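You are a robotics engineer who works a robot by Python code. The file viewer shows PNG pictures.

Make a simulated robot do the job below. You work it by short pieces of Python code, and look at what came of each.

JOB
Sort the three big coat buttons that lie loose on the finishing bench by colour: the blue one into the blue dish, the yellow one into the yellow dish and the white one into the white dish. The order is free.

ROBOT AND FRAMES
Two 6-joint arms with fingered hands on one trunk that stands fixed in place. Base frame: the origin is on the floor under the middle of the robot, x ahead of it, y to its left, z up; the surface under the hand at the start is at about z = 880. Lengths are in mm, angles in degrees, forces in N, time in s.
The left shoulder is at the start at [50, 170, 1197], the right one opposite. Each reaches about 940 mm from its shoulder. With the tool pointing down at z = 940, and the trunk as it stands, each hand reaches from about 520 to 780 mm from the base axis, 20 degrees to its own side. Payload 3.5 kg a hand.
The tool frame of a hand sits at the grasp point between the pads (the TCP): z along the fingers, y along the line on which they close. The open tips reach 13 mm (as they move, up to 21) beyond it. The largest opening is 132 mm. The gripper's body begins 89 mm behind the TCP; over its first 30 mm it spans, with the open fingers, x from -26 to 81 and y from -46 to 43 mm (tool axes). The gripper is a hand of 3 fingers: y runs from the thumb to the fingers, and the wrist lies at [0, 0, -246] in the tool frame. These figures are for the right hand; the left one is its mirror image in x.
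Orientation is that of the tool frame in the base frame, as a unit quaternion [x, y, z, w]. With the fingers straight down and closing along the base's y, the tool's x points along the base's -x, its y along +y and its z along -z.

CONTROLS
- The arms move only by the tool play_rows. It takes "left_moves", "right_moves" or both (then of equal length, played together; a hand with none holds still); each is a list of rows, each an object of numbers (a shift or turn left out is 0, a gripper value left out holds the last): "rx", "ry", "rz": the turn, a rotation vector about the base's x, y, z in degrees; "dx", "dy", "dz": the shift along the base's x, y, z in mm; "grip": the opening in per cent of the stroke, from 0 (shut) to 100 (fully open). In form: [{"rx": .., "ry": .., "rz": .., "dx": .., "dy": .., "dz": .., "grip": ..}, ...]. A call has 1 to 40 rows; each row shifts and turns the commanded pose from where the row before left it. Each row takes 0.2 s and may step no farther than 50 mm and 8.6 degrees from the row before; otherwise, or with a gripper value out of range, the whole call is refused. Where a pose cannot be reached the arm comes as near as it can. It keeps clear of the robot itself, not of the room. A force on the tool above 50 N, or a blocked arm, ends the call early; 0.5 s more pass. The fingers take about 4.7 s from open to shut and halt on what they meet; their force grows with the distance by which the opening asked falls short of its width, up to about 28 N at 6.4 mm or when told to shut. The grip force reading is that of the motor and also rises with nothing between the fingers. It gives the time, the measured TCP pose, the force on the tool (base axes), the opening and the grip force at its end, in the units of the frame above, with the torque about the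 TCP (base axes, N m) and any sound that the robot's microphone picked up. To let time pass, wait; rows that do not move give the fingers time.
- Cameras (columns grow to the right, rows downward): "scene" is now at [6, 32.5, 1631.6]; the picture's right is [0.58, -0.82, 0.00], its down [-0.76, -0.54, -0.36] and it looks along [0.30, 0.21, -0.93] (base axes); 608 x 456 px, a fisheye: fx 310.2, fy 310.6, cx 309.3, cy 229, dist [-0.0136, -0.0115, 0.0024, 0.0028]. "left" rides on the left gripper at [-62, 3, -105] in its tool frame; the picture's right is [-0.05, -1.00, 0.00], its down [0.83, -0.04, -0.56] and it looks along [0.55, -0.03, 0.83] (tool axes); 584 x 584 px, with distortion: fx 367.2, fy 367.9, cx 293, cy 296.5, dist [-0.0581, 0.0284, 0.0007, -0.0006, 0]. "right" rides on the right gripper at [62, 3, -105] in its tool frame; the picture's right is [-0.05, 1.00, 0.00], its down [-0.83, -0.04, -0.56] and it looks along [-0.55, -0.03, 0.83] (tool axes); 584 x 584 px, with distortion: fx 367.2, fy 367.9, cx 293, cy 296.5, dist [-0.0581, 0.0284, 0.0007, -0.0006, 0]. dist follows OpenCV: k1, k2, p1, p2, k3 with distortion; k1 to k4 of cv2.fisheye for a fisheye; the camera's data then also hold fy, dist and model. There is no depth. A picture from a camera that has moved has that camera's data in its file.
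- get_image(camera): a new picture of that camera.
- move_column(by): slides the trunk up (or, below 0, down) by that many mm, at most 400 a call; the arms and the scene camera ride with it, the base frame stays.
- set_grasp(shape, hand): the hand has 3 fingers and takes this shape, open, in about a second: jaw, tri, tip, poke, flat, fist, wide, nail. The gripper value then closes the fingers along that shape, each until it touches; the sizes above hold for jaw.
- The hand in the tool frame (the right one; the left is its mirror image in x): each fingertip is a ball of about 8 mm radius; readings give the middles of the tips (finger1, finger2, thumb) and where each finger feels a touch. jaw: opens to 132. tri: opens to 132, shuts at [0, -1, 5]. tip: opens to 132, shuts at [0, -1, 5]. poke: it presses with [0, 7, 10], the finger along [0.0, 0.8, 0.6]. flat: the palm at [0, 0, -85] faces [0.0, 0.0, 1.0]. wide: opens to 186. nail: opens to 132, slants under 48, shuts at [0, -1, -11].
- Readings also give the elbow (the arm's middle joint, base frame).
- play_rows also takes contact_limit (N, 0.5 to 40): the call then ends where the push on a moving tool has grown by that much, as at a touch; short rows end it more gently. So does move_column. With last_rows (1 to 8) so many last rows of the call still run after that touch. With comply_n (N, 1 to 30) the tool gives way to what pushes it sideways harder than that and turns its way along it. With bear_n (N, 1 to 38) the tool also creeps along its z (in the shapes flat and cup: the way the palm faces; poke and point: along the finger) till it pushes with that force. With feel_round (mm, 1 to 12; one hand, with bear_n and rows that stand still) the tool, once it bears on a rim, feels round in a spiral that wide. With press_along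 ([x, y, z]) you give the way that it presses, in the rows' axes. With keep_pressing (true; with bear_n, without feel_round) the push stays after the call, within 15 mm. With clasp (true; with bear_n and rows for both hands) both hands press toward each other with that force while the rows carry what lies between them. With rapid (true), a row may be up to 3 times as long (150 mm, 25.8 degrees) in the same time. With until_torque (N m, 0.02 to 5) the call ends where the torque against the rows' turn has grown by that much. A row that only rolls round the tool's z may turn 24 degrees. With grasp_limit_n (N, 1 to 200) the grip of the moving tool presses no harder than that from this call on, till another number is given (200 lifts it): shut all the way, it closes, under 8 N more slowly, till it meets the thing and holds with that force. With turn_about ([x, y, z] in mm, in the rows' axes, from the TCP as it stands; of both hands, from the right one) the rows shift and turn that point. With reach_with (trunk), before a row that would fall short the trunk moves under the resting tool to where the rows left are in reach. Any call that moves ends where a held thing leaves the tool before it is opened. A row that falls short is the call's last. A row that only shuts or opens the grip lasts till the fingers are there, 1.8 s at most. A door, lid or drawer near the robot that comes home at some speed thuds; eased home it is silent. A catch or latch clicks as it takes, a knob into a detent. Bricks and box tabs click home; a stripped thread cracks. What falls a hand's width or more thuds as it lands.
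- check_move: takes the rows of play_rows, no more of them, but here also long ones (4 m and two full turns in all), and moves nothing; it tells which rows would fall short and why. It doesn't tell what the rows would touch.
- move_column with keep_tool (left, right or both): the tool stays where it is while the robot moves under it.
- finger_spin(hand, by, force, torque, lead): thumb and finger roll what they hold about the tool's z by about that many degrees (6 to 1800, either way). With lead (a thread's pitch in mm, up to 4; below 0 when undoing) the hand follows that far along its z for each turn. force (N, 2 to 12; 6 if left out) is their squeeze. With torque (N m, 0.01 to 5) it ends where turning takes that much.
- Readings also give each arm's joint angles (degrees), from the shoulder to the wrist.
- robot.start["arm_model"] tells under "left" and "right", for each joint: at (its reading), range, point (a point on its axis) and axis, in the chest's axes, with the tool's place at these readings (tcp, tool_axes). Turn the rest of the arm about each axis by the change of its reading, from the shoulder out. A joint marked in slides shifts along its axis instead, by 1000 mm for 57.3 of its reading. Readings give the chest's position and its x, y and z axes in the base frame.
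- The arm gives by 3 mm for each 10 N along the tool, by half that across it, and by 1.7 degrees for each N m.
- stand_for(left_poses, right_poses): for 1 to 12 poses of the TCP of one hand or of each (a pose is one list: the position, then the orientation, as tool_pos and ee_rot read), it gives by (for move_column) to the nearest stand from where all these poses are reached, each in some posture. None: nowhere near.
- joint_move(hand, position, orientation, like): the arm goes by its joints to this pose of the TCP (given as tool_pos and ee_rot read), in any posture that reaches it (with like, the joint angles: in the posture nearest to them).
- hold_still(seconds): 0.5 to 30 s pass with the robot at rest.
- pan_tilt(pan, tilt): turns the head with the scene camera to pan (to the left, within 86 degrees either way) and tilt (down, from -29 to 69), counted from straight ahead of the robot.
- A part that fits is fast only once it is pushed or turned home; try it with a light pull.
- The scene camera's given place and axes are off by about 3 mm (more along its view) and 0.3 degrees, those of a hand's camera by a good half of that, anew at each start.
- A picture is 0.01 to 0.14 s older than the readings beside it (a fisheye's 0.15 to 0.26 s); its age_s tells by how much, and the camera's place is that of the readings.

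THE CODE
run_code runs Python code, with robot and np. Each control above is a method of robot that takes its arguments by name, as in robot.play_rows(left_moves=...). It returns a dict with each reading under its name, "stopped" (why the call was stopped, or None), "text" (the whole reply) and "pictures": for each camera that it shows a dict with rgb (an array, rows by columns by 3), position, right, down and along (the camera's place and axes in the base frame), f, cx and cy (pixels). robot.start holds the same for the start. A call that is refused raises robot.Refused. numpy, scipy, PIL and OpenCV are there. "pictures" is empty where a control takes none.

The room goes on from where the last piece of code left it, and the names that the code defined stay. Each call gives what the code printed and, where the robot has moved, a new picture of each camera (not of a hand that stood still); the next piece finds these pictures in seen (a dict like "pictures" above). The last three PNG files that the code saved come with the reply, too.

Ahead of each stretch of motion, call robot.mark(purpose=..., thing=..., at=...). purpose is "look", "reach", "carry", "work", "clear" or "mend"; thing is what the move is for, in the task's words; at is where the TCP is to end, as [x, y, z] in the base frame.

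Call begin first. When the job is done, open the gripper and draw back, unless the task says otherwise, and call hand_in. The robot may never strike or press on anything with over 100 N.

Request:
begin()

```text
The code runs in /workdir/runs/start0.
time_s: 0.0
left_tool_pos: [586.1, 323.0, 1212.8]
left_ee_rot: [-0.001, 1.0, 0.0, 0.0]
left_wrist_force: [-0.4, 0.3, -0.2]
left_ft_torque: [0.01, -0.02, 0.0]
left_width: 131.9
left_grip_force: 0.1
left_shape: jaw
left_fingertips: [[-11.9, 74.3, 5.4], [11.7, 74.0, 4.8], [0.1, -75.0, 3.8]]
left_joint angles: [15.9, 115.2, 0.0, 11.3, 0.0, -115.2, 74.1]
left_elbow: [499.0, 298.0, 1417.5]
right_tool_pos: [583.3, -169.1, 1171.6]
right_ee_rot: [0.001, 1.0, 0.0, 0.0]
right_wrist_force: [0.1, 0.0, -0.3]
right_ft_torque: [0.01, -0.02, -0.01]
right_width: 131.9
right_grip_force: 0.0
right_shape: jaw
right_fingertips: [[12.1, 73.7, 4.3], [-12.0, 73.7, 5.3], [-0.3, -75.5, 4.2]]
right_joint angles: [-0.1, 112.5, 0.0, 9.0, 0.0, -112.5, -89.9]
right_elbow: [488.4, -170.5, 1378.3]
trunk travel left (down, up): [-682.0, 28.0]
chest position: [1.5, -0.4, 1197.5]
chest axes: [[1.0, -0.0002, -0.0002], [0.0002, 1.0, -0.0002], [0.0002, 0.0002, 1.0]]
head pan, tilt: [35.2, 68.8]
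at 0 s; pictures: scene, right, left
```

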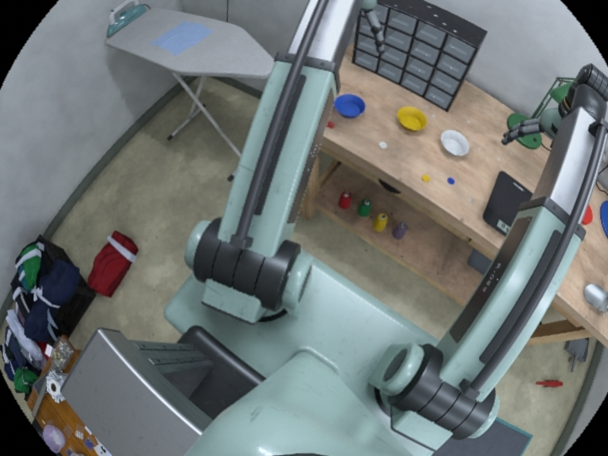

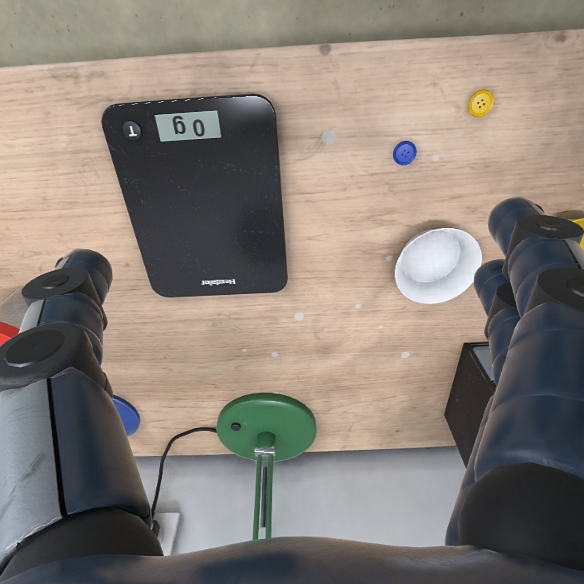

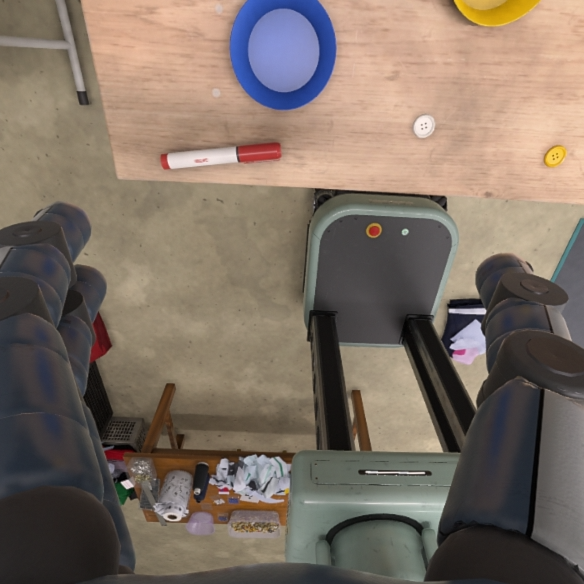

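```python
import cv2, json
from PIL import Image
st=robot.start
print(st.keys())
for k,p in st['pictures'].items():
    print(k,{a:b for a,b in p.items() if a!='rgb'})
print(st['arm_model'])
for k,p in st['pictures'].items():
    Image.fromarray(p['rgb']).resize((p['rgb'].shape[1]*2,p['rgb'].shape[0]*2),Image.LANCZOS).save(f's_{k}.png')
```

```text
dict_keys(['stopped', 'text', 'time_s', 'left_tool_pos', 'left_ee_rot', 'left_wrist_force', 'left_ft_torque', 'left_width', 'left_grip_force', 'left_shape', 'left_fingertips', 'left_joint angles', 'left_elbow', 'right_tool_pos', 'right_ee_rot', 'right_wrist_force', 'right_ft_torque', 'right_width', 'right_grip_force', 'right_shape', 'right_fingertips', 'right_joint angles', 'right_elbow', 'trunk travel left (down, up)', 'chest position', 'chest axes', 'head pan, tilt', 'pictures', 'arm_model'])
scene {'position': array([   6. ,   32.5, 1631.6]), 'right': array([ 0.5763, -0.8172,  0.    ]), 'down': array([-0.7618, -0.5372, -0.3621]), 'along': array([ 0.2959,  0.2087, -0.9321]), 'f': 310.2, 'cx': 309.3, 'cy': 229.0, 'fy': 310.6, 'dist': array([-0.0136, -0.0115,  0.0024,  0.0028]), 'model': 'fisheye', 'age_s': 0.251}
right {'position': array([ 522.9, -166. , 1275.4]), 'right': array([ 5.360e-02,  9.986e-01, -3.000e-04]), 'down': array([ 0.83  , -0.0443,  0.5561]), 'along': array([ 0.5552, -0.03  , -0.8311]), 'f': 367.2, 'cx': 293.0, 'cy': 296.5, 'fy': 367.9, 'dist': array([-0.0581,  0.0284,  0.0007, -0.0006,  0.    ]), 'model': 'radial', 'age_s': 0.02}
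left {'position': array([ 649.2,  325.5, 1317.9]), 'right': array([ 0.0509, -0.9987, -0.    ]), 'down': array([-0.8314, -0.0425,  0.5539]), 'along': array([-0.5532, -0.0282, -0.8326]), 'f': 367.2, 'cx': 293.0, 'cy': 296.5, 'fy': 367.9, 'dist': array([-0.0581,  0.0284,  0.0007, -0.0006,  0.    ]), 'model': 'radial', 'age_s': 0.017}
{'left': {'at': [15.89, 115.24, 0.01, 11.26, -0.03, -115.15, 74.08], 'range': [[-107.0, 107.0], [38.0, 138.0], [0.0, 0.0], [0.0, 16.0], [-164.0, 164.0], [-115.0, 115.0], [-172.0, 172.0]], 'point': [[49.8, 169.8, -129.3], [49.8, 169.8, 0.7], [310.7, 244.0, 128.7], [499.0, 297.6, 221.1], [499.0, 297.6, 221.1], [586.0, 322.4, 263.7], [586.1, 322.4, 198.7]], 'axis': [[-0.0002, -0.0002, 1.0], [0.2737, -0.9618, -0.0001], [0.0, 0.0, 0.0], [0.8699, 0.2475, 0.4266], [-0.8699, -0.2475, -0.4266], [0.2739, -0.9618, -0.0006], [-0.0015, -0.0011, 1.0]], 'slides': [False, False, False, True, False, False, False], 'tcp': [586.4, 322.6, 17.4], 'tool_axes': [[-1.0, 0.0004, -0.0015], [0.0004, 1.0, 0.0011], [0.0015, 0.0011, -1.0]]}, 'right': {'at': [-0.07, 112.48, 0.0, 9.01, -0.03, -112.45, -89.9], 'range': [[-107.0, 107.0], [38.0, 138.0], [0.0, 0.0], [0.0, 16.0], [-164.0, 164.0], [-115.0, 115.0], [-172.0, 172.0]], 'point': [[49.8, -170.2, -129.3], [49.8, -170.2, 0.7], [326.9, -169.9, 115.5], [490.7, -169.7, 183.3], [490.7, -169.7, 183.3], [583.1, -169.7, 221.5], [583.1, -169.7, 156.5]], 'axis': [[0.0002, 0.0002, -1.0], [0.0012, -1.0, -0.0002], [0.0, 0.0, 0.0], [0.9239, 0.001, 0.3826], [0.9239, 0.001, 0.3826], [0.001, -1.0, 0.0003], [0.0008, -0.0003, -1.0]], 'slides': [False, False, False, True, False, False, False], 'tcp': [583.3, -169.7, -24.8], 'tool_axes': [[-1.0, 0.0007, -0.0008], [0.0007, 1.0, -0.0003], [0.0008, -0.0003, -1.0]]}}
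at 0 s; pictures: s_scene.png, s_right.png, s_left.png
```

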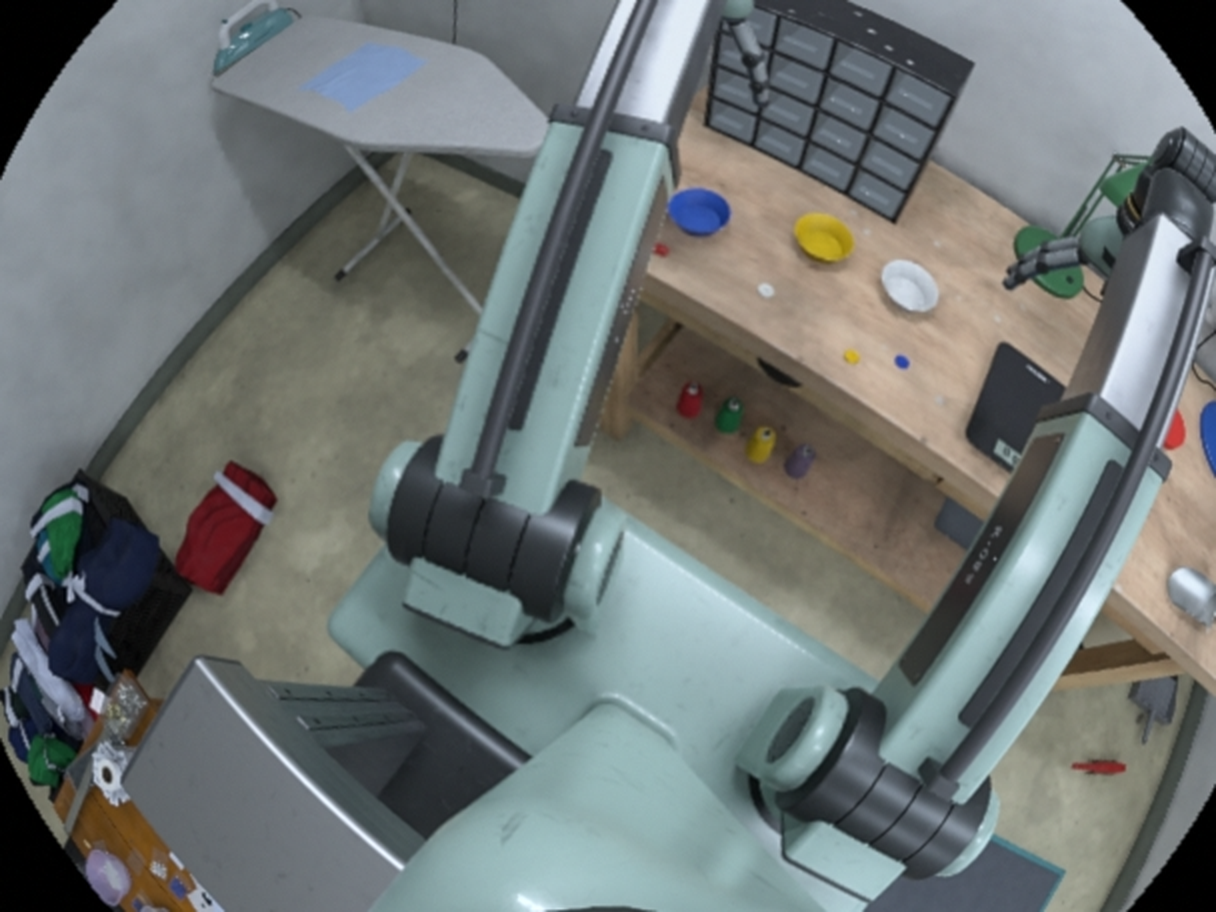

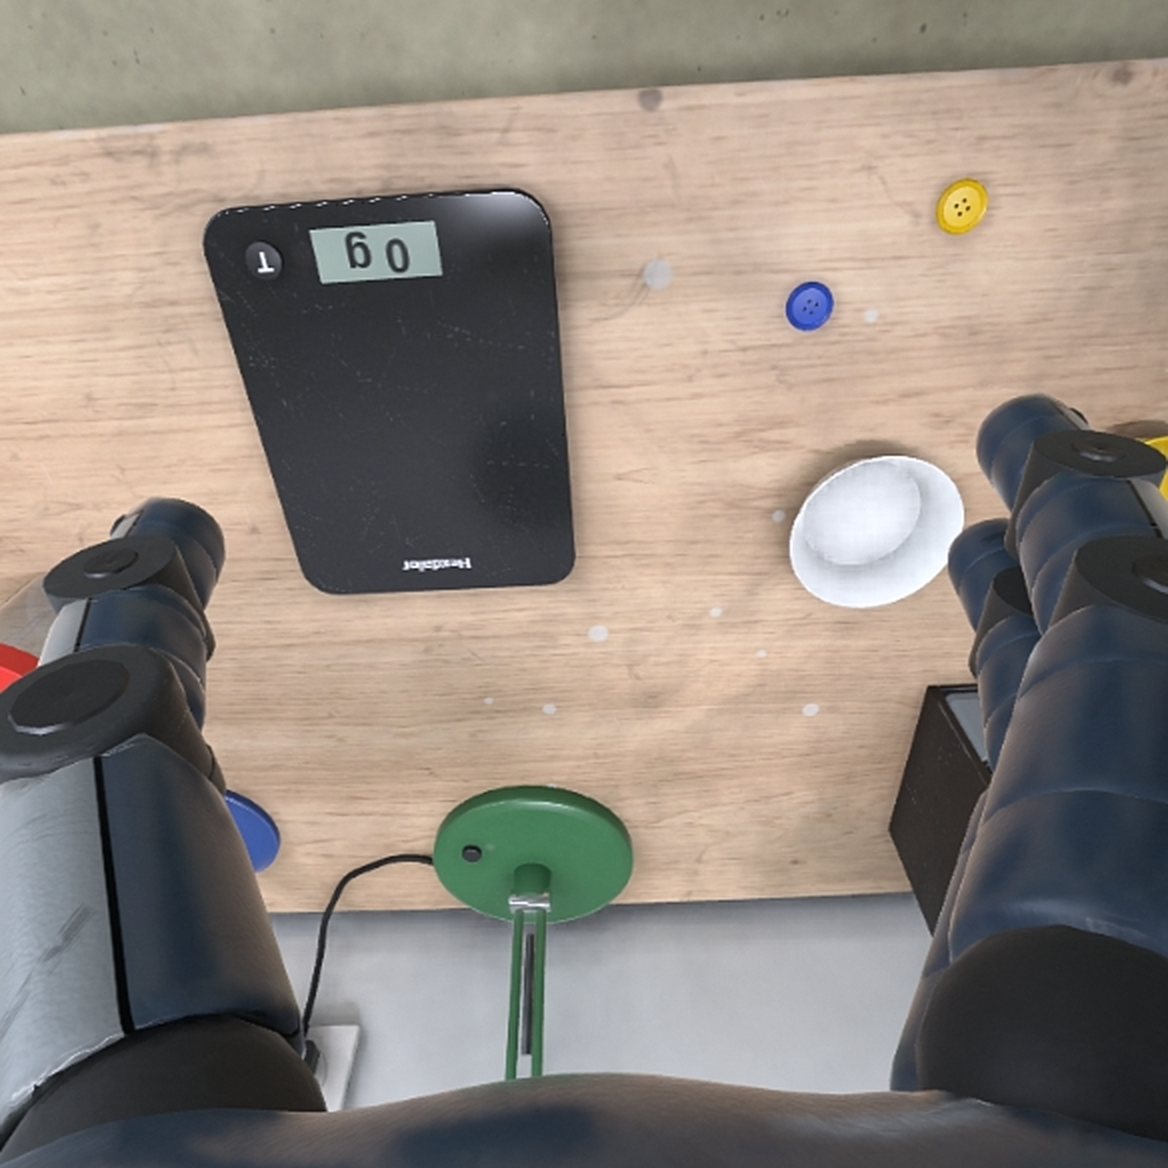

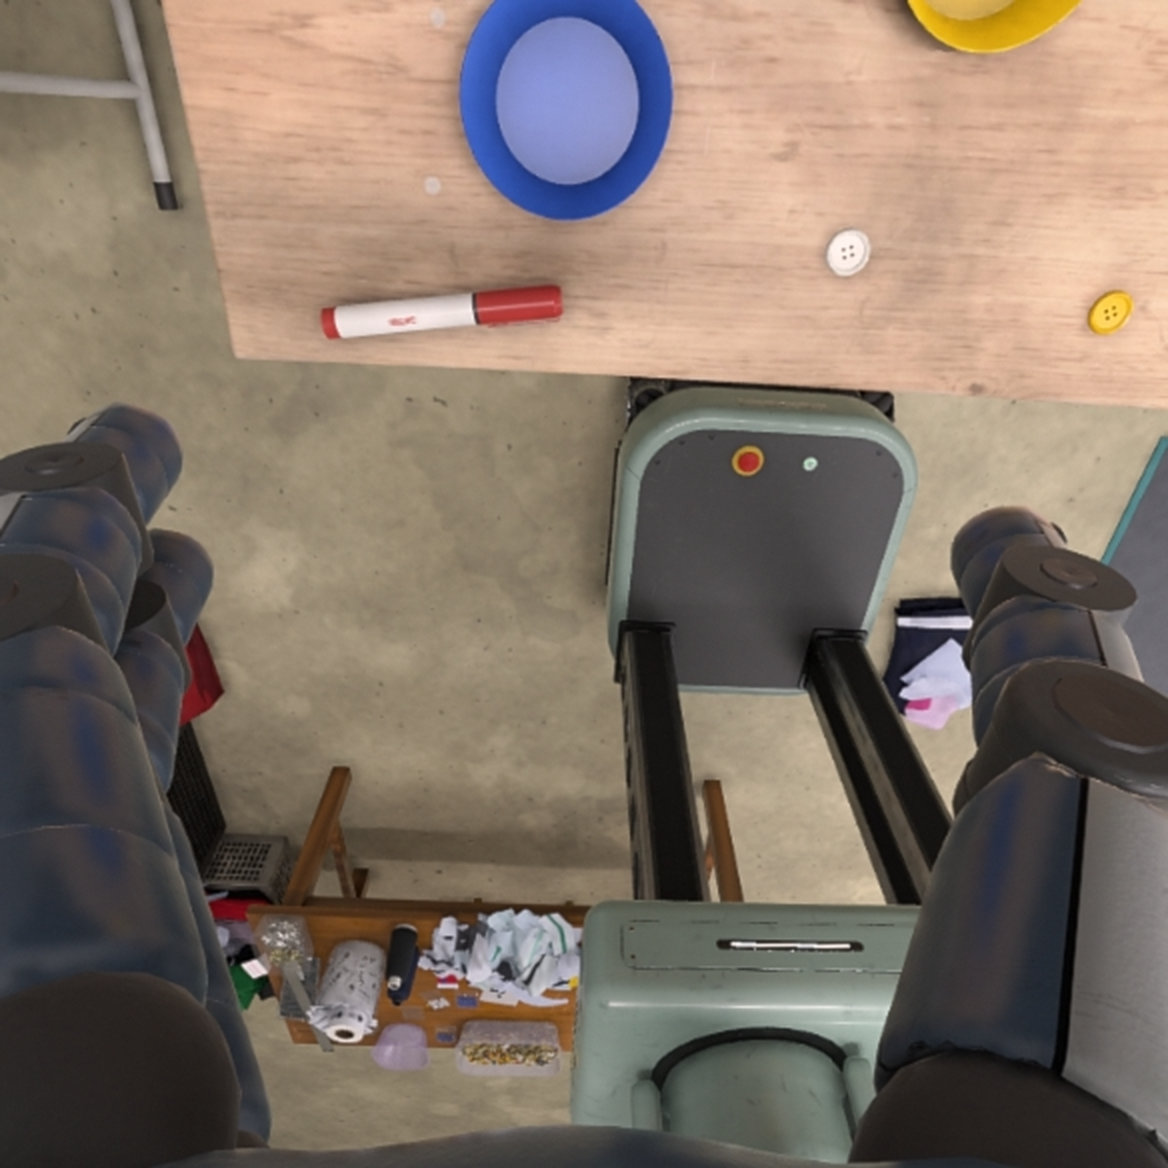

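```python
from scipy.spatial.transform import Rotation as Rot
def KD(p):
    return np.array([[p['f'],0,p['cx']],[0,p['fy'],p['cy']],[0,0,1.]]), np.array(p['dist'],float)
def RM(p): return np.array([p['right'],p['down'],p['along']],float).T
def rays(p,uv):
    K,D=KD(p); uv=np.array(uv,float).reshape(-1,1,2)
    n=(cv2.fisheye.undistortPoints(uv,K,D) if p['model']=='fisheye' else cv2.undistortPoints(uv,K,D)).reshape(-1,2)
    d=np.c_[n,np.ones(len(n))]@RM(p).T
    return d/np.linalg.norm(d,axis=1)[:,None]
def onz(p,uv,z):
    d=rays(p,uv); o=np.array(p['position'],float)
    return o+d*((z-o[2])/d[:,2])[:,None]
def proj(p,X):
    K,D=KD(p); c=(np.array(X,float).reshape(-1,3)-p['position'])@RM(p)
    if p['model']=='fisheye':
        return cv2.fisheye.projectPoints(c.reshape(-1,1,3),np.zeros(3),np.zeros(3),K,D)[0].reshape(-1,2)
    return cv2.projectPoints(c,np.zeros(3),np.zeros(3),K,D)[0].reshape(-1,2)
def tri(obs):
    A=np.zeros((3,3));b=np.zeros(3);L=[]
    for p,uv in obs:
        d=rays(p,uv)[0];o=np.array(p['position'],float);M=np.eye(3)-np.outer(d,d);A+=M;b+=M@o;L.append((M,o))
    X=np.linalg.solve(A,b)
    return X.round(1),[round(float(np.linalg.norm(M@(X-o))),1) for M,o in L]
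def crop(p,c,r,s=8):
    im=Image.fromarray(p['rgb']).crop((int(c[0])-r,int(c[1])-r,int(c[0])+r,int(c[1])+r))
    return im.resize((2*r*s,2*r*s),Image.BICUBIC)
S,Rr,L=[st['pictures'][k] for k in('scene','right','left')]
h=lambda x,y:((x+.5)/2-.5,(y+.5)/2-.5)
print('yellow',tri([(S,h(851,356)),(Rr,h(962,206)),(L,h(1110,312))]),tri([(Rr,h(962,206)),(L,h(1110,312))]))
print('blue',tri([(S,h(902,361)),(Rr,h(809.5,305.5))]))
print('white',tri([(S,h(766,290)),(L,h(848,252))]))
for z in (880,883):
    print(z,onz(Rr,[h(962,206),h(809.5,305.5)],z),onz(L,[h(1110,312),h(848,252)],z))
def circ(P):
    A=np.c_[2*P[:,:2],np.ones(len(P))];b=(P[:,:2]**2).sum(1);s=np.linalg.lstsq(A,b,rcond=None)[0]
    r=np.sqrt(s[2]+s[0]**2+s[1]**2);return s[:2].round(1),round(2*r,1),round(float(np.std(np.linalg.norm(P[:,:2]-s[:2],axis=1))),2)
for z in (900,905,910,915):
    print(z,'blue L',circ(onz(L,[h(*a) for a in[(460,95),(673,95),(567,220),(490,0),(637,0),(490,185),(645,180)]],z)),'S',circ(onz(S,[h(*a) for a in[(669,208),(731,213),(698,188),(702,233)]],z)))
    print(z,'white R',circ(onz(Rr,[h(*a) for a in[(790,550),(963,515),(895,456),(855,607),(820,483),(935,575)]],z)),'S',circ(onz(S,[h(*a) for a in[(882,277),(938,295),(903,261),(917,310)]],z)))
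    print(z,'yel L',circ(onz(L,[h(*a) for a in[(908,0),(935,36),(975,52),(1030,41),(1080,0)]],z)),'S',circ(onz(S,[h(*a) for a in[(795,232),(854,243),(820,214),(829,260)]],z)))
crop(S,(410,140),90,6).save('a.png')
W=Image.new('RGB',(1280,320))
for i,(p,c) in enumerate([(Rr,h(962,206)),(Rr,h(809,305)),(L,h(1110,312)),(L,h(848,252))]): W.paste(crop(p,c,20,8),(320*i,0))
W.save('b.png')
```

```text
yellow (array([571.3,  14.7, 882.1]), [2.5, 1.7, 1.8]) (array([570.3,  15.1, 879.5]), [0.4, 0.4])
blue (array([611.6, -57.8, 891.7]), [0.6, 0.6])
white (array([594.3, 177. , 885.4]), [2.2, 2.2])
880 [[569.90979802  14.97987699 880.        ]
 [613.91352222 -55.04485019 880.        ]] [[570.79170617  15.34272598 880.        ]
 [592.58558573 177.27464143 880.        ]]
883 [[569.55312277  13.6067368  883.        ]
 [613.22297956 -55.88669503 883.        ]] [[571.32887191  17.46757599 883.        ]
 [592.97344424 178.29011545 883.        ]]
900 blue L (array([653.4, 335.7]), np.float64(103.1), 0.49) S (array([666.5, 337.8]), np.float64(103.0), 0.87)
900 white R (array([742. ,  -7.3]), np.float64(101.7), 0.41) S (array([754.4, -14.9]), np.float64(100.9), 0.63)
900 yel L (array([734. , 144.3]), np.float64(99.0), 0.19) S (array([748.6, 146. ]), np.float64(102.4), 0.15)
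905 blue L (array([653.3, 335.6]), np.float64(101.9), 0.49) S (array([662. , 335.7]), np.float64(102.3), 0.86)
905 white R (array([739.1,  -9.4]), np.float64(100.4), 0.41) S (array([749.3, -14.5]), np.float64(100.2), 0.63)
905 yel L (array([733. , 146.5]), np.float64(97.8), 0.19) S (array([743.5, 145.2]), np.float64(101.7), 0.15)
910 blue L (array([653.3, 335.5]), np.float64(100.7), 0.48) S (array([657.5, 333.6]), np.float64(101.6), 0.86)
910 white R (array([736.1, -11.5]), np.float64(99.0), 0.4) S (array([744.2, -14.2]), np.float64(99.5), 0.62)
910 yel L (array([732. , 148.7]), np.float64(96.6), 0.18) S (array([738.5, 144.4]), np.float64(101.0), 0.15)
915 blue L (array([653.2, 335.3]), np.float64(99.4), 0.48) S (array([653. , 331.6]), np.float64(100.9), 0.85)
915 white R (array([733.2, -13.6]), np.float64(97.7), 0.4) S (array([739.1, -13.9]), np.float64(98.9), 0.62)
915 yel L (array([731. , 150.8]), np.float64(95.4), 0.18) S (array([733.4, 143.7]), np.float64(100.3), 0.14)
at 0 s; pictures: a.png, b.png
```

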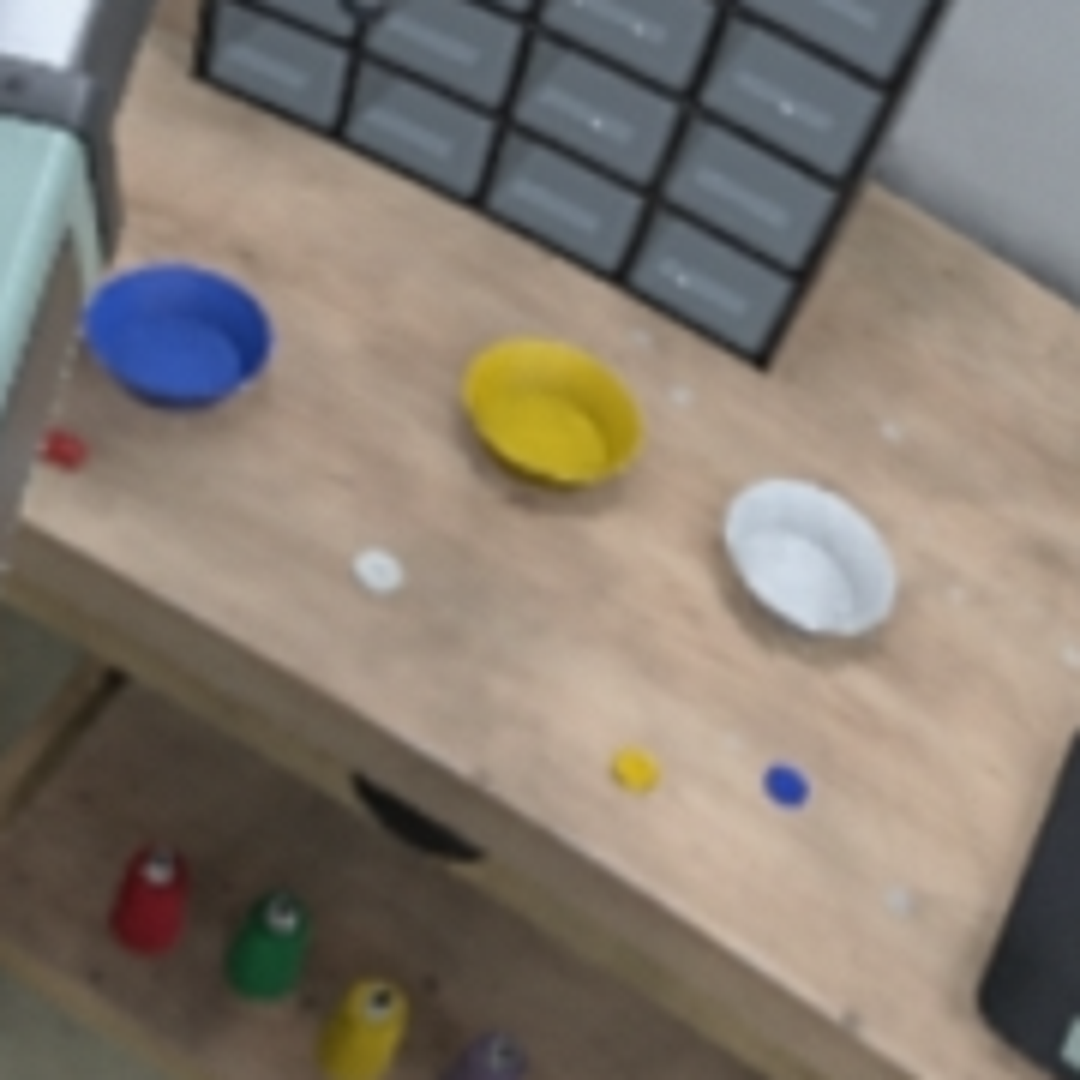

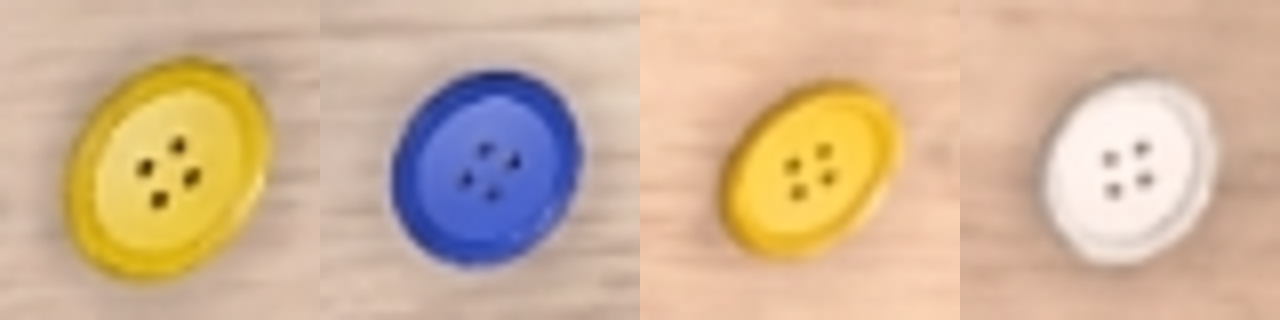

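```python
def outline(p,c,kind,r=22):
    im=p['rgb'].astype(float); s=4
    x0,y0=max(int(c[0])-r,0),max(int(c[1])-r,0)
    sub=cv2.resize(im[y0:y0+2*r,x0:x0+2*r],None,fx=s,fy=s,interpolation=cv2.INTER_CUBIC)
    R_,G_,B_=sub[...,0],sub[...,1],sub[...,2]
    ratio=B_/(R_+1)
    m={'yellow':ratio<0.45,'blue':ratio>1.3,'white':ratio>0.86}[kind].astype(np.uint8)
    cs,_=cv2.findContours(m,cv2.RETR_EXTERNAL,cv2.CHAIN_APPROX_NONE)
    pt=((c[0]-x0)*s,(c[1]-y0)*s)
    k=max(cs,key=lambda q:cv2.pointPolygonTest(q,pt,True)).reshape(-1,2)
    return (k+.5)/s-.5+[x0,y0]
for p,c,k in [(Rr,h(962,206),'yellow'),(Rr,h(809,305),'blue'),(L,h(1110,312),'yellow'),(L,h(848,252),'white')]:
    print(k,circ(onz(p,outline(p,c,k),879)))
print('cabinet foot',onz(S,[h(895,220),h(706,124)],878),onz(Rr,[h(928,686)],878))
print('scale',onz(Rr,[h(550,200),h(575,575),h(205,215)],890))
print('edge',onz(Rr,[h(650,85),h(1100,60)],878),onz(L,[h(900,393),h(1160,407),h(236,357)],878))
print('blue dish floor',[circ(onz(L,[h(*a) for a in[(497,100),(639,100),(568,17),(568,184)]],z)) for z in(880,885)])
print('knot',tri([(Rr,h(1122,73)),(L,h(977,388))]))
def rowsto(a,pts):
    out=[];a=np.array(a,float)
    for b in pts:
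        d=np.array(b)-a;out.append(dict(dx=d[0],dy=d[1],dz=d[2]));a=np.array(b,float)
    return out
LP,RP=st['left_tool_pos'],st['right_tool_pos']
print(robot.check_move(left_moves=rowsto(LP,[(593,177,940),(593,177,876),(593,177,940),(724,-10,940),(724,-10,885),(724,-10,940),(570,15,940),(570,15,876),(570,15,940),(733,148,940),(733,148,885),(733,148,940),(613,-55,940),(613,-55,876)]))['text'])
print(robot.check_move(right_moves=rowsto(RP,[(593,177,930),(593,177,876),(593,177,930),(728,-14,940),(728,-14,885),(728,-14,940),(583,-260,1050)]))['text'])
```

```text
yellow (array([570.3,  14.9]), np.float64(24.3), 0.25)
blue (array([614.5, -55. ]), np.float64(24.2), 0.1)
yellow (array([570.4,  15. ]), np.float64(24.7), 0.26)
white (array([592.3, 177.1]), np.float64(22.7), 0.14)
cabinet foot [[905.24072766  60.92561152 878.        ]
 [902.95125891 461.14008446 878.        ]] [[881.34658445  61.19354955 878.        ]]
scale [[ 557.40712849 -185.09758737  890.        ]
 [ 766.19949382 -186.30514781  890.        ]
 [ 553.41792086 -350.32414531  890.        ]]
edge [[ 513.93399801 -136.77304442  878.        ]
 [ 513.95047845   64.79204805  878.        ]] [[514.81372135 125.09899909 878.        ]
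 [516.44341167 -43.6504788  878.        ]
 [516.41841735 529.4905601  878.        ]]
blue dish floor [(array([652.9, 334.9]), np.float64(71.5), 0.01), (array([652.9, 334.8]), np.float64(70.7), 0.01)]
knot (array([519.9,  77.1, 876.4]), [0.6, 0.6])
left hand would fall short: row 5, 14 (row 5: joint 3 at its end (1 is at the shoulder); short by 28.0 mm and 0.0 degrees; another posture of the arm reaches the last pose; with reach_with the robot looks for a place from which the rows are in reach)
left fingertips at the last pose, as now bent (base frame): [[626.0, 19.0, 872.0], [602.0, 19.0, 872.0], [614.0, -130.0, 873.0]]
every row is in reach
right fingertips at the last pose, as now bent (base frame): [[571.0, -186.0, 1045.0], [595.0, -186.0, 1045.0], [583.0, -335.0, 1046.0]]
at 0 s; pictures: scene
```

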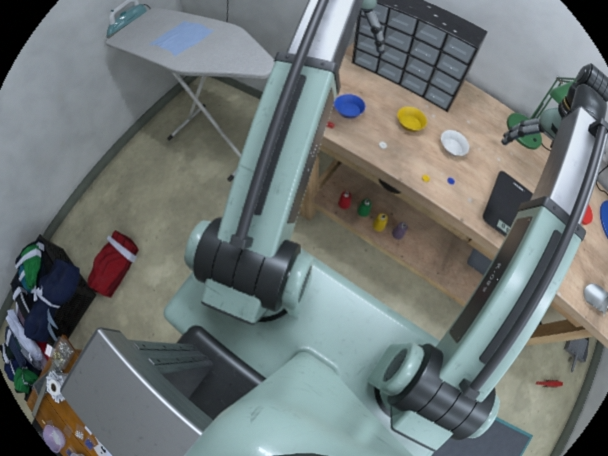

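```python
def mj(n):
    t=np.linspace(0,1,n+1); return (1-np.cos(np.pi*t))/2
def path_rows(pts,n,rot=(0,0,0),grip=None,rot_span=(0,1)):
    pts=np.array(pts,float); s=np.r_[0,np.cumsum(np.linalg.norm(np.diff(pts,axis=0),axis=1))]
    u=mj(n); P=np.array([np.interp(u*s[-1],s,pts[:,i]) for i in range(3)]).T
    w=np.clip((u-rot_span[0])/(rot_span[1]-rot_span[0]),0,1)
    rows=[]
    for i in range(n):
        d=P[i+1]-P[i]; r=np.array(rot,float)*(w[i+1]-w[i])
        row=dict(dx=float(d[0]),dy=float(d[1]),dz=float(d[2]),rx=float(r[0]),ry=float(r[1]),rz=float(r[2]))
        if grip is not None: row['grip']=float(grip[0]+(grip[1]-grip[0])*min(1,(i+1)/max(1,n-1)))
        rows.append(row)
    return rows
def show(r,hand):
    print('stopped:',r['stopped'])
    print('\n'.join(l for l in r['text'].split('\n') if not l.startswith('left' if hand=='right' else 'right') and not l.startswith(('chest axes','head pan'))))
hov=[592,177,925]
rows=path_rows([RP,hov],18,grip=(100,26))
c=robot.check_move(right_moves=rows);print(c['text'])
if 'every row' in c['text']:
    robot.mark(purpose='reach',thing='white button',at=[592,177,880])
    r=robot.set_grasp(shape='nail',hand='right');show(r,'right')
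    r=robot.play_rows(right_moves=rows);show(r,'right')
```

```text
every row is in reach
right fingertips at the last pose, as now bent (base frame): [[580.0, 250.0, 920.0], [604.0, 250.0, 920.0], [592.0, 101.0, 921.0]]
stopped: None
time_s: 0.9
right_tool_pos: [583.6, -168.7, 1171.8]
right_ee_rot: [0.0, 1.0, -0.001, 0.0]
right_wrist_force: [-0.4, 0.1, 0.4]
right_ft_torque: [0.02, -0.01, 0.0]
right_width: 131.9
right_grip_force: 0.0
right_shape: nail
right_fingertips: [[12.1, 73.7, 4.3], [-12.0, 73.7, 5.3], [-0.3, -75.5, 4.2]]
right_joint angles: [-0.1, 112.5, 0.0, 9.0, 0.0, -112.5, -89.9]
right_elbow: [493.9, -171.9, 1382.1]
trunk travel left (down, up): [-682.0, 28.0]
chest position: [1.6, -0.4, 1197.5]
stopped: None
time_s: 5.8
right_tool_pos: [591.9, 176.2, 924.6]
right_ee_rot: [0.001, 1.0, -0.001, 0.0]
right_wrist_force: [0.2, 0.0, 0.9]
right_ft_torque: [0.0, 0.01, 0.0]
right_width: 32.4
right_grip_force: 0.0
right_shape: nail
right_fingertips: [[11.9, 25.3, -11.3], [-12.0, 25.2, -11.0], [-0.5, -25.6, -12.3]]
right_joint angles: [-32.5, 87.7, 0.0, 12.8, 0.0, -87.7, -57.4]
right_elbow: [505.8, 122.4, 1171.9]
right joints allow a turn about the tool's z of: [230.0, -110.0]
trunk travel left (down, up): [-682.0, 28.0]
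chest position: [1.6, 0.1, 1197.5]
at 6 s; pictures: scene, right
```

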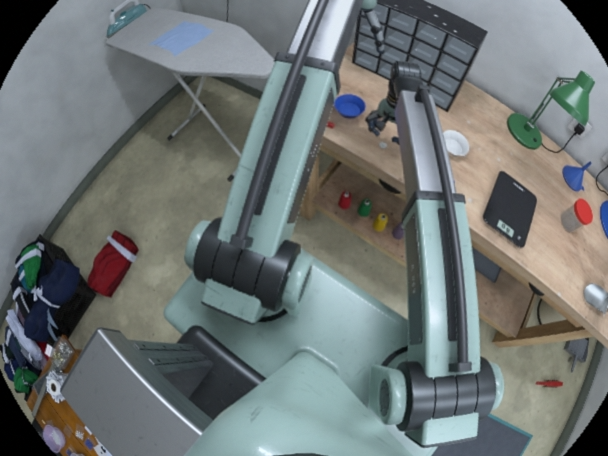

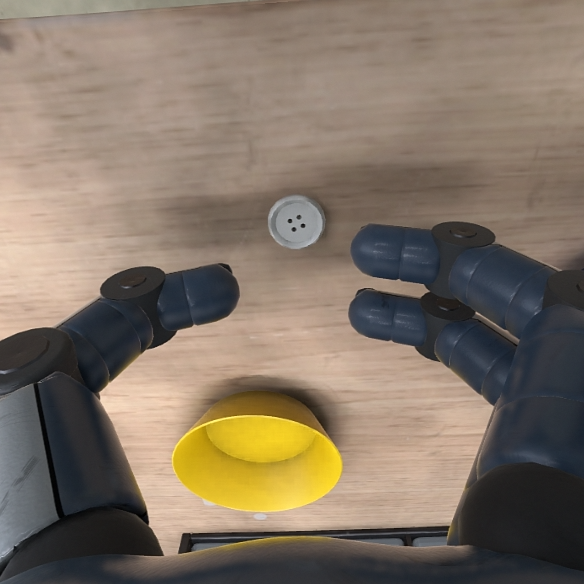

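```python
R1=seen['right']
print(R1['position'])
o=outline(R1,(297,221),'white',45)
for z in(876,878,880,882): print(z,circ(onz(R1,o,z)))
print(tri([(R1,(296,223.5)),(L,(424,126))]))
o=outline(R1,(258,455),'yellow',100); o=o[o[:,1]>455]
for z in(905,908,911,914): print(z,circ(onz(R1,o,z)))
def tips(r,hand):
    return Rot.from_quat(r[hand+'_ee_rot']).apply(r[hand+'_fingertips'])+r[hand+'_tool_pos']
print(tips(r,'right'),proj(R1,tips(r,'right')))
crop(R1,(297,260),130,4).save('a.png')
```

```text
[ 531.1  179.1 1028.3]
876 (array([593.8, 176.8]), np.float64(25.4), 0.1)
878 (array([593. , 176.9]), np.float64(25.1), 0.1)
880 (array([592.1, 176.9]), np.float64(24.7), 0.1)
882 (array([591.3, 176.9]), np.float64(24.4), 0.1)
(array([592.4, 177. , 880.3]), [0.0, 0.0])
905 (array([735.6, 146.5]), np.float64(101.3), 0.28)
908 (array([730.7, 147.3]), np.float64(98.8), 0.28)
911 (array([725.7, 148.1]), np.float64(96.4), 0.27)
914 (array([720.7, 148.9]), np.float64(93.9), 0.26)
[[580.0506463  201.54629871 935.8493537 ]
 [603.9503979  201.3978992  935.5496021 ]
 [592.3488237  150.62370235 936.9511763 ]] [[381.80552702 254.82892372]
 [375.24421995 321.35745398]
 [210.13060043 301.00130237]]
at 6 s; pictures: a.png
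```

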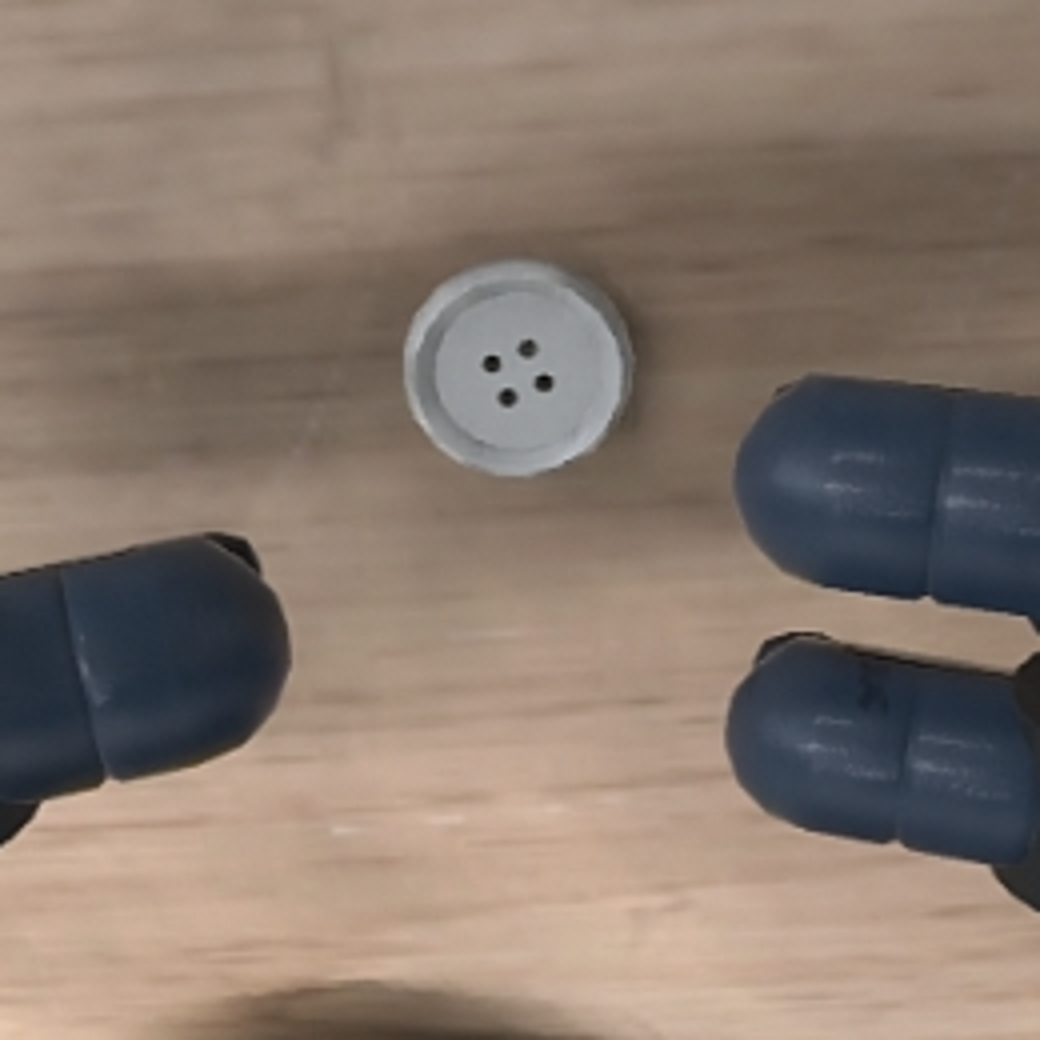

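```python
robot.mark(purpose='reach',thing='white button',at=[592,177,876])
r=robot.play_rows(right_moves=path_rows([r['right_tool_pos'],[592,177,883]],5));show(r,'right')
r=robot.play_rows(right_moves=[dict(dz=-1.5)]*10,contact_limit=3);show(r,'right')
```

```text
stopped: None
time_s: 7.2
right_tool_pos: [593.0, 176.9, 883.9]
right_ee_rot: [0.001, 1.0, -0.001, 0.0]
right_wrist_force: [0.1, -0.3, -0.5]
right_ft_torque: [-0.01, 0.02, -0.01]
right_width: 32.4
right_grip_force: 0.2
right_shape: nail
right_fingertips: [[11.9, 25.3, -11.3], [-12.0, 25.2, -11.0], [-0.5, -25.6, -12.3]]
right_joint angles: [-32.6, 84.1, 0.0, 13.0, 0.0, -84.1, -57.4]
right_elbow: [509.8, 123.6, 1140.1]
right joints allow a turn about the tool's z of: [230.0, -110.0]
trunk travel left (down, up): [-682.0, 28.0]
chest position: [1.6, 0.1, 1197.5]
stopped: stopped in row 7 (right hand): the force on the tool changed by as much as was asked; the commanded pose now lies on the row's line, as far along as the tool got
time_s: 9.0
right_tool_pos: [591.3, 176.5, 876.8]
right_ee_rot: [0.001, 1.0, -0.001, 0.0]
right_wrist_force: [0.2, -1.1, 1.4]
right_ft_torque: [0.03, 0.01, 0.0]
right_width: 33.9
right_grip_force: 0.1
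right_shape: nail
right_fingertips: [[11.9, 25.3, -11.3], [-12.0, 25.2, -11.0], [0.0, -27.1, -12.5]]
right_touch: [[12.9, 20.0, -3.1], [-11.6, 19.6, -3.6], -]
right_joint angles: [-32.6, 83.6, 0.0, 13.0, 0.0, -83.6, -57.3]
right_elbow: [508.3, 123.9, 1134.5]
right joints allow a turn about the tool's z of: [230.0, -110.0]
trunk travel left (down, up): [-682.0, 28.0]
chest position: [1.5, 0.0, 1197.5]
stopped in row 7 (right hand): the force on the tool changed by as much as was asked; the commanded pose now lies on the row's line, as far along as the tool got
at 9 s; pictures: scene, right
```

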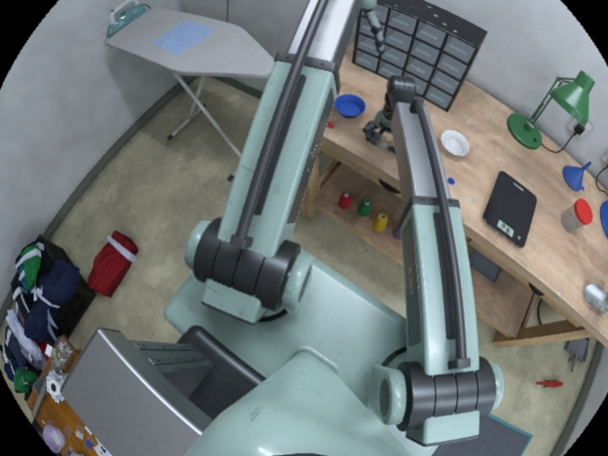

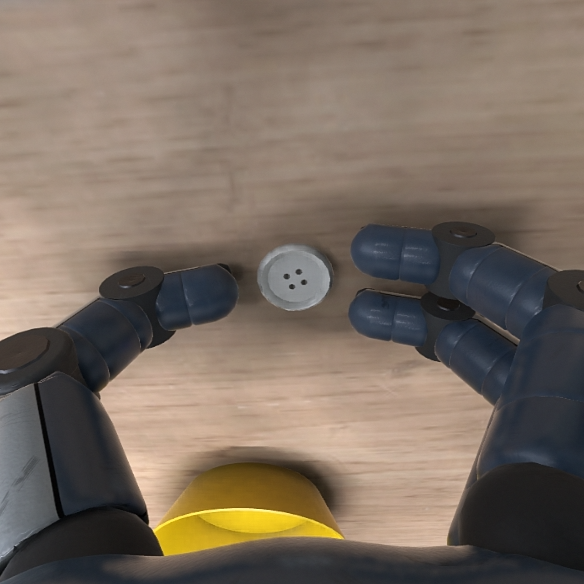

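```python
R2=seen['right']
o=outline(R2,(295,277),'white',55)
for z in(880,882,884): print(z,circ(onz(R2,o,z)))
cc=circ(onz(R2,o,882))[0]; print(tips(r,'right'))
if abs(cc[0]-r['right_tool_pos'][0])<1.5:
    r=robot.play_rows(right_moves=[dict(grip=0)]*3,grasp_limit_n=5,bear_n=3);show(r,'right')
```

```text
880 (array([593. , 176.8]), np.float64(25.1), 0.14)
882 (array([591.8, 176.8]), np.float64(24.6), 0.14)
884 (array([590.6, 176.9]), np.float64(24.1), 0.14)
[[579.4506463  201.84629871 888.0493537 ]
 [603.3503979  201.6978992  887.7496021 ]
 [591.24582511 149.42510835 889.35417489]]
stopped: None
time_s: 10.8
right_tool_pos: [591.8, 176.3, 876.6]
right_ee_rot: [0.001, 1.0, 0.0, 0.0]
right_wrist_force: [-0.2, -0.8, 2.5]
right_mean force: [-0.16, 0.11, 2.59]
right_ft_torque: [0.04, 0.03, -0.01]
right_width: 15.5
right_grip_force: 5.5
right_shape: nail
right_fingertips: [[11.9, 15.0, -11.1], [-11.3, 14.2, -11.1], [0.1, -19.1, -12.0]]
right_touch: [[7.7, 11.0, -3.7], [-8.2, 10.7, -3.5], [0.5, -11.4, -6.5]]
right_joint angles: [-32.6, 83.5, 0.0, 13.0, 0.0, -83.5, -57.4]
right_elbow: [509.9, 124.7, 1136.0]
right joints allow a turn about the tool's z of: [230.0, -110.0]
trunk travel left (down, up): [-682.0, 28.0]
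chest position: [1.3, 0.0, 1197.5]
at 11 s; pictures: scene, right
```

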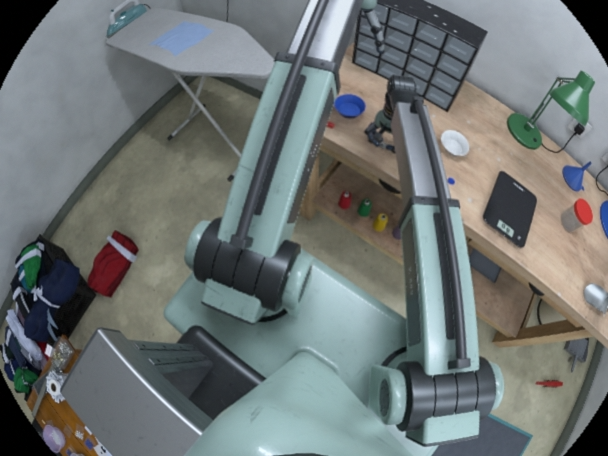

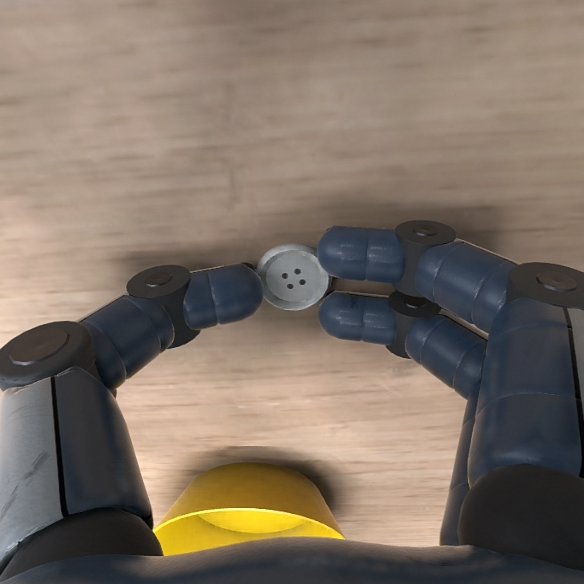

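```python
robot.mark(purpose='carry',thing='white button',at=[738,-10,892])
r=robot.play_rows(right_moves=[dict(dz=d) for d in(5,8,8,8,8,8,5)]);show(r,'right')
```

```text
stopped: None
time_s: 12.7
right_tool_pos: [591.8, 176.7, 925.7]
right_ee_rot: [0.001, 1.0, -0.001, 0.0]
right_wrist_force: [0.5, 0.4, -0.1]
right_ft_torque: [-0.01, 0.04, -0.01]
right_width: 15.1
right_grip_force: 5.3
right_shape: nail
right_fingertips: [[11.9, 15.0, -11.1], [-12.2, 13.6, -11.1], [0.1, -19.1, -12.0]]
right_touch: [[7.2, 10.2, -2.8], [-6.8, 8.9, -2.9], [1.9, -12.1, -3.9]]
right_joint angles: [-32.6, 87.8, 0.0, 12.8, 0.0, -87.8, -57.3]
right_elbow: [507.1, 121.4, 1175.6]
right joints allow a turn about the tool's z of: [230.0, -110.0]
trunk travel left (down, up): [-682.0, 28.0]
chest position: [1.6, 0.1, 1197.5]
at 13 s; pictures: scene, right
```

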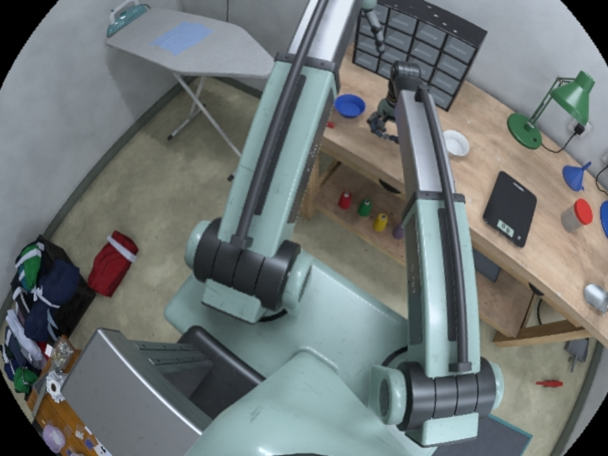

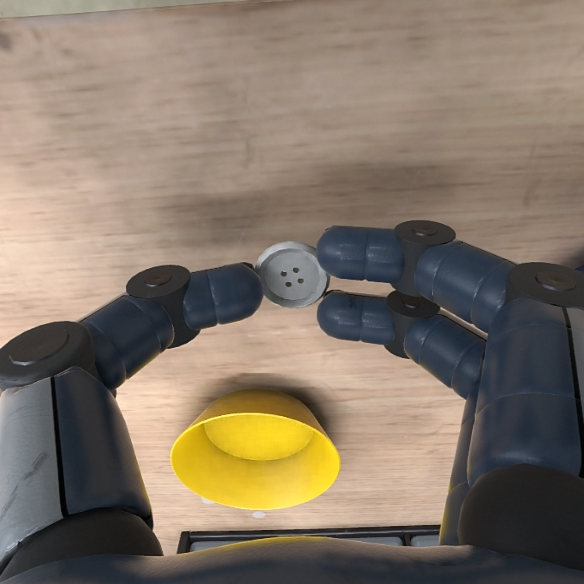

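```python
R3=seen['right']
def tool_on_x(p,r,hand,uv,x):
    T=Rot.from_quat(r[hand+'_ee_rot']); o=T.inv().apply(np.array(p['position'])-r[hand+'_tool_pos']); d=T.inv().apply(rays(p,uv))
    return (o+d*((x-o[0])/d[:,0])[:,None]).round(1)
for x in (9,11):
    print('thumb joints',tool_on_x(R3,r,'right',[(158,279),(127,284),(189,275),(38,350)],x))
    print('finger joints',tool_on_x(R3,r,'right',[(425,231),(394,230),(456,234),(553,278)],x+12))
crop(R3,(292,292),292,2).save('a.png')
crop(R3,(300,280),190,3).save('b.png')
o=outline(Rr,(438,265),'white',60)
o=o[(o[:,0]-438)+(o[:,1]-265)>-25]
for z in(905,907,909): print(z,circ(onz(Rr,o,z)))
o=outline(R2,(250,520),'yellow',100)
rows=path_rows([r['right_tool_pos'],[738,-10,926]],11,rot=(0,-3,0))
print(robot.check_move(right_moves=rows+[dict(dz=-20)]*2)['text'])
```

```text
thumb joints [[  9.  -37.3 -15.2]
 [  9.  -45.8 -17.2]
 [  9.  -28.6 -13.7]
 [  9.  -56.2 -44.5]]
finger joints [[ 21.   36.7 -17.3]
 [ 21.   28.9 -15.8]
 [ 21.   43.8 -19.8]
 [ 21.   55.4 -42.5]]
thumb joints [[ 11.  -35.8 -18.6]
 [ 11.  -43.9 -20.5]
 [ 11.  -27.3 -17.2]
 [ 11.  -53.9 -46.8]]
finger joints [[ 23.   35.  -21.7]
 [ 23.   27.7 -20.3]
 [ 23.   41.9 -24.1]
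 [ 23.   52.8 -45.7]]
905 (array([767.4,  22.6]), np.float64(108.2), 20.32)
907 (array([766.1,  21.5]), np.float64(107.6), 20.21)
909 (array([764.7,  20.5]), np.float64(107.0), 20.11)
every row is in reach
right fingertips at the last pose, as now bent (base frame): [[726.0, 5.0, 896.0], [750.0, 4.0, 897.0], [738.0, -29.0, 897.0]]
at 13 s; pictures: scene, a.png, b.png
```

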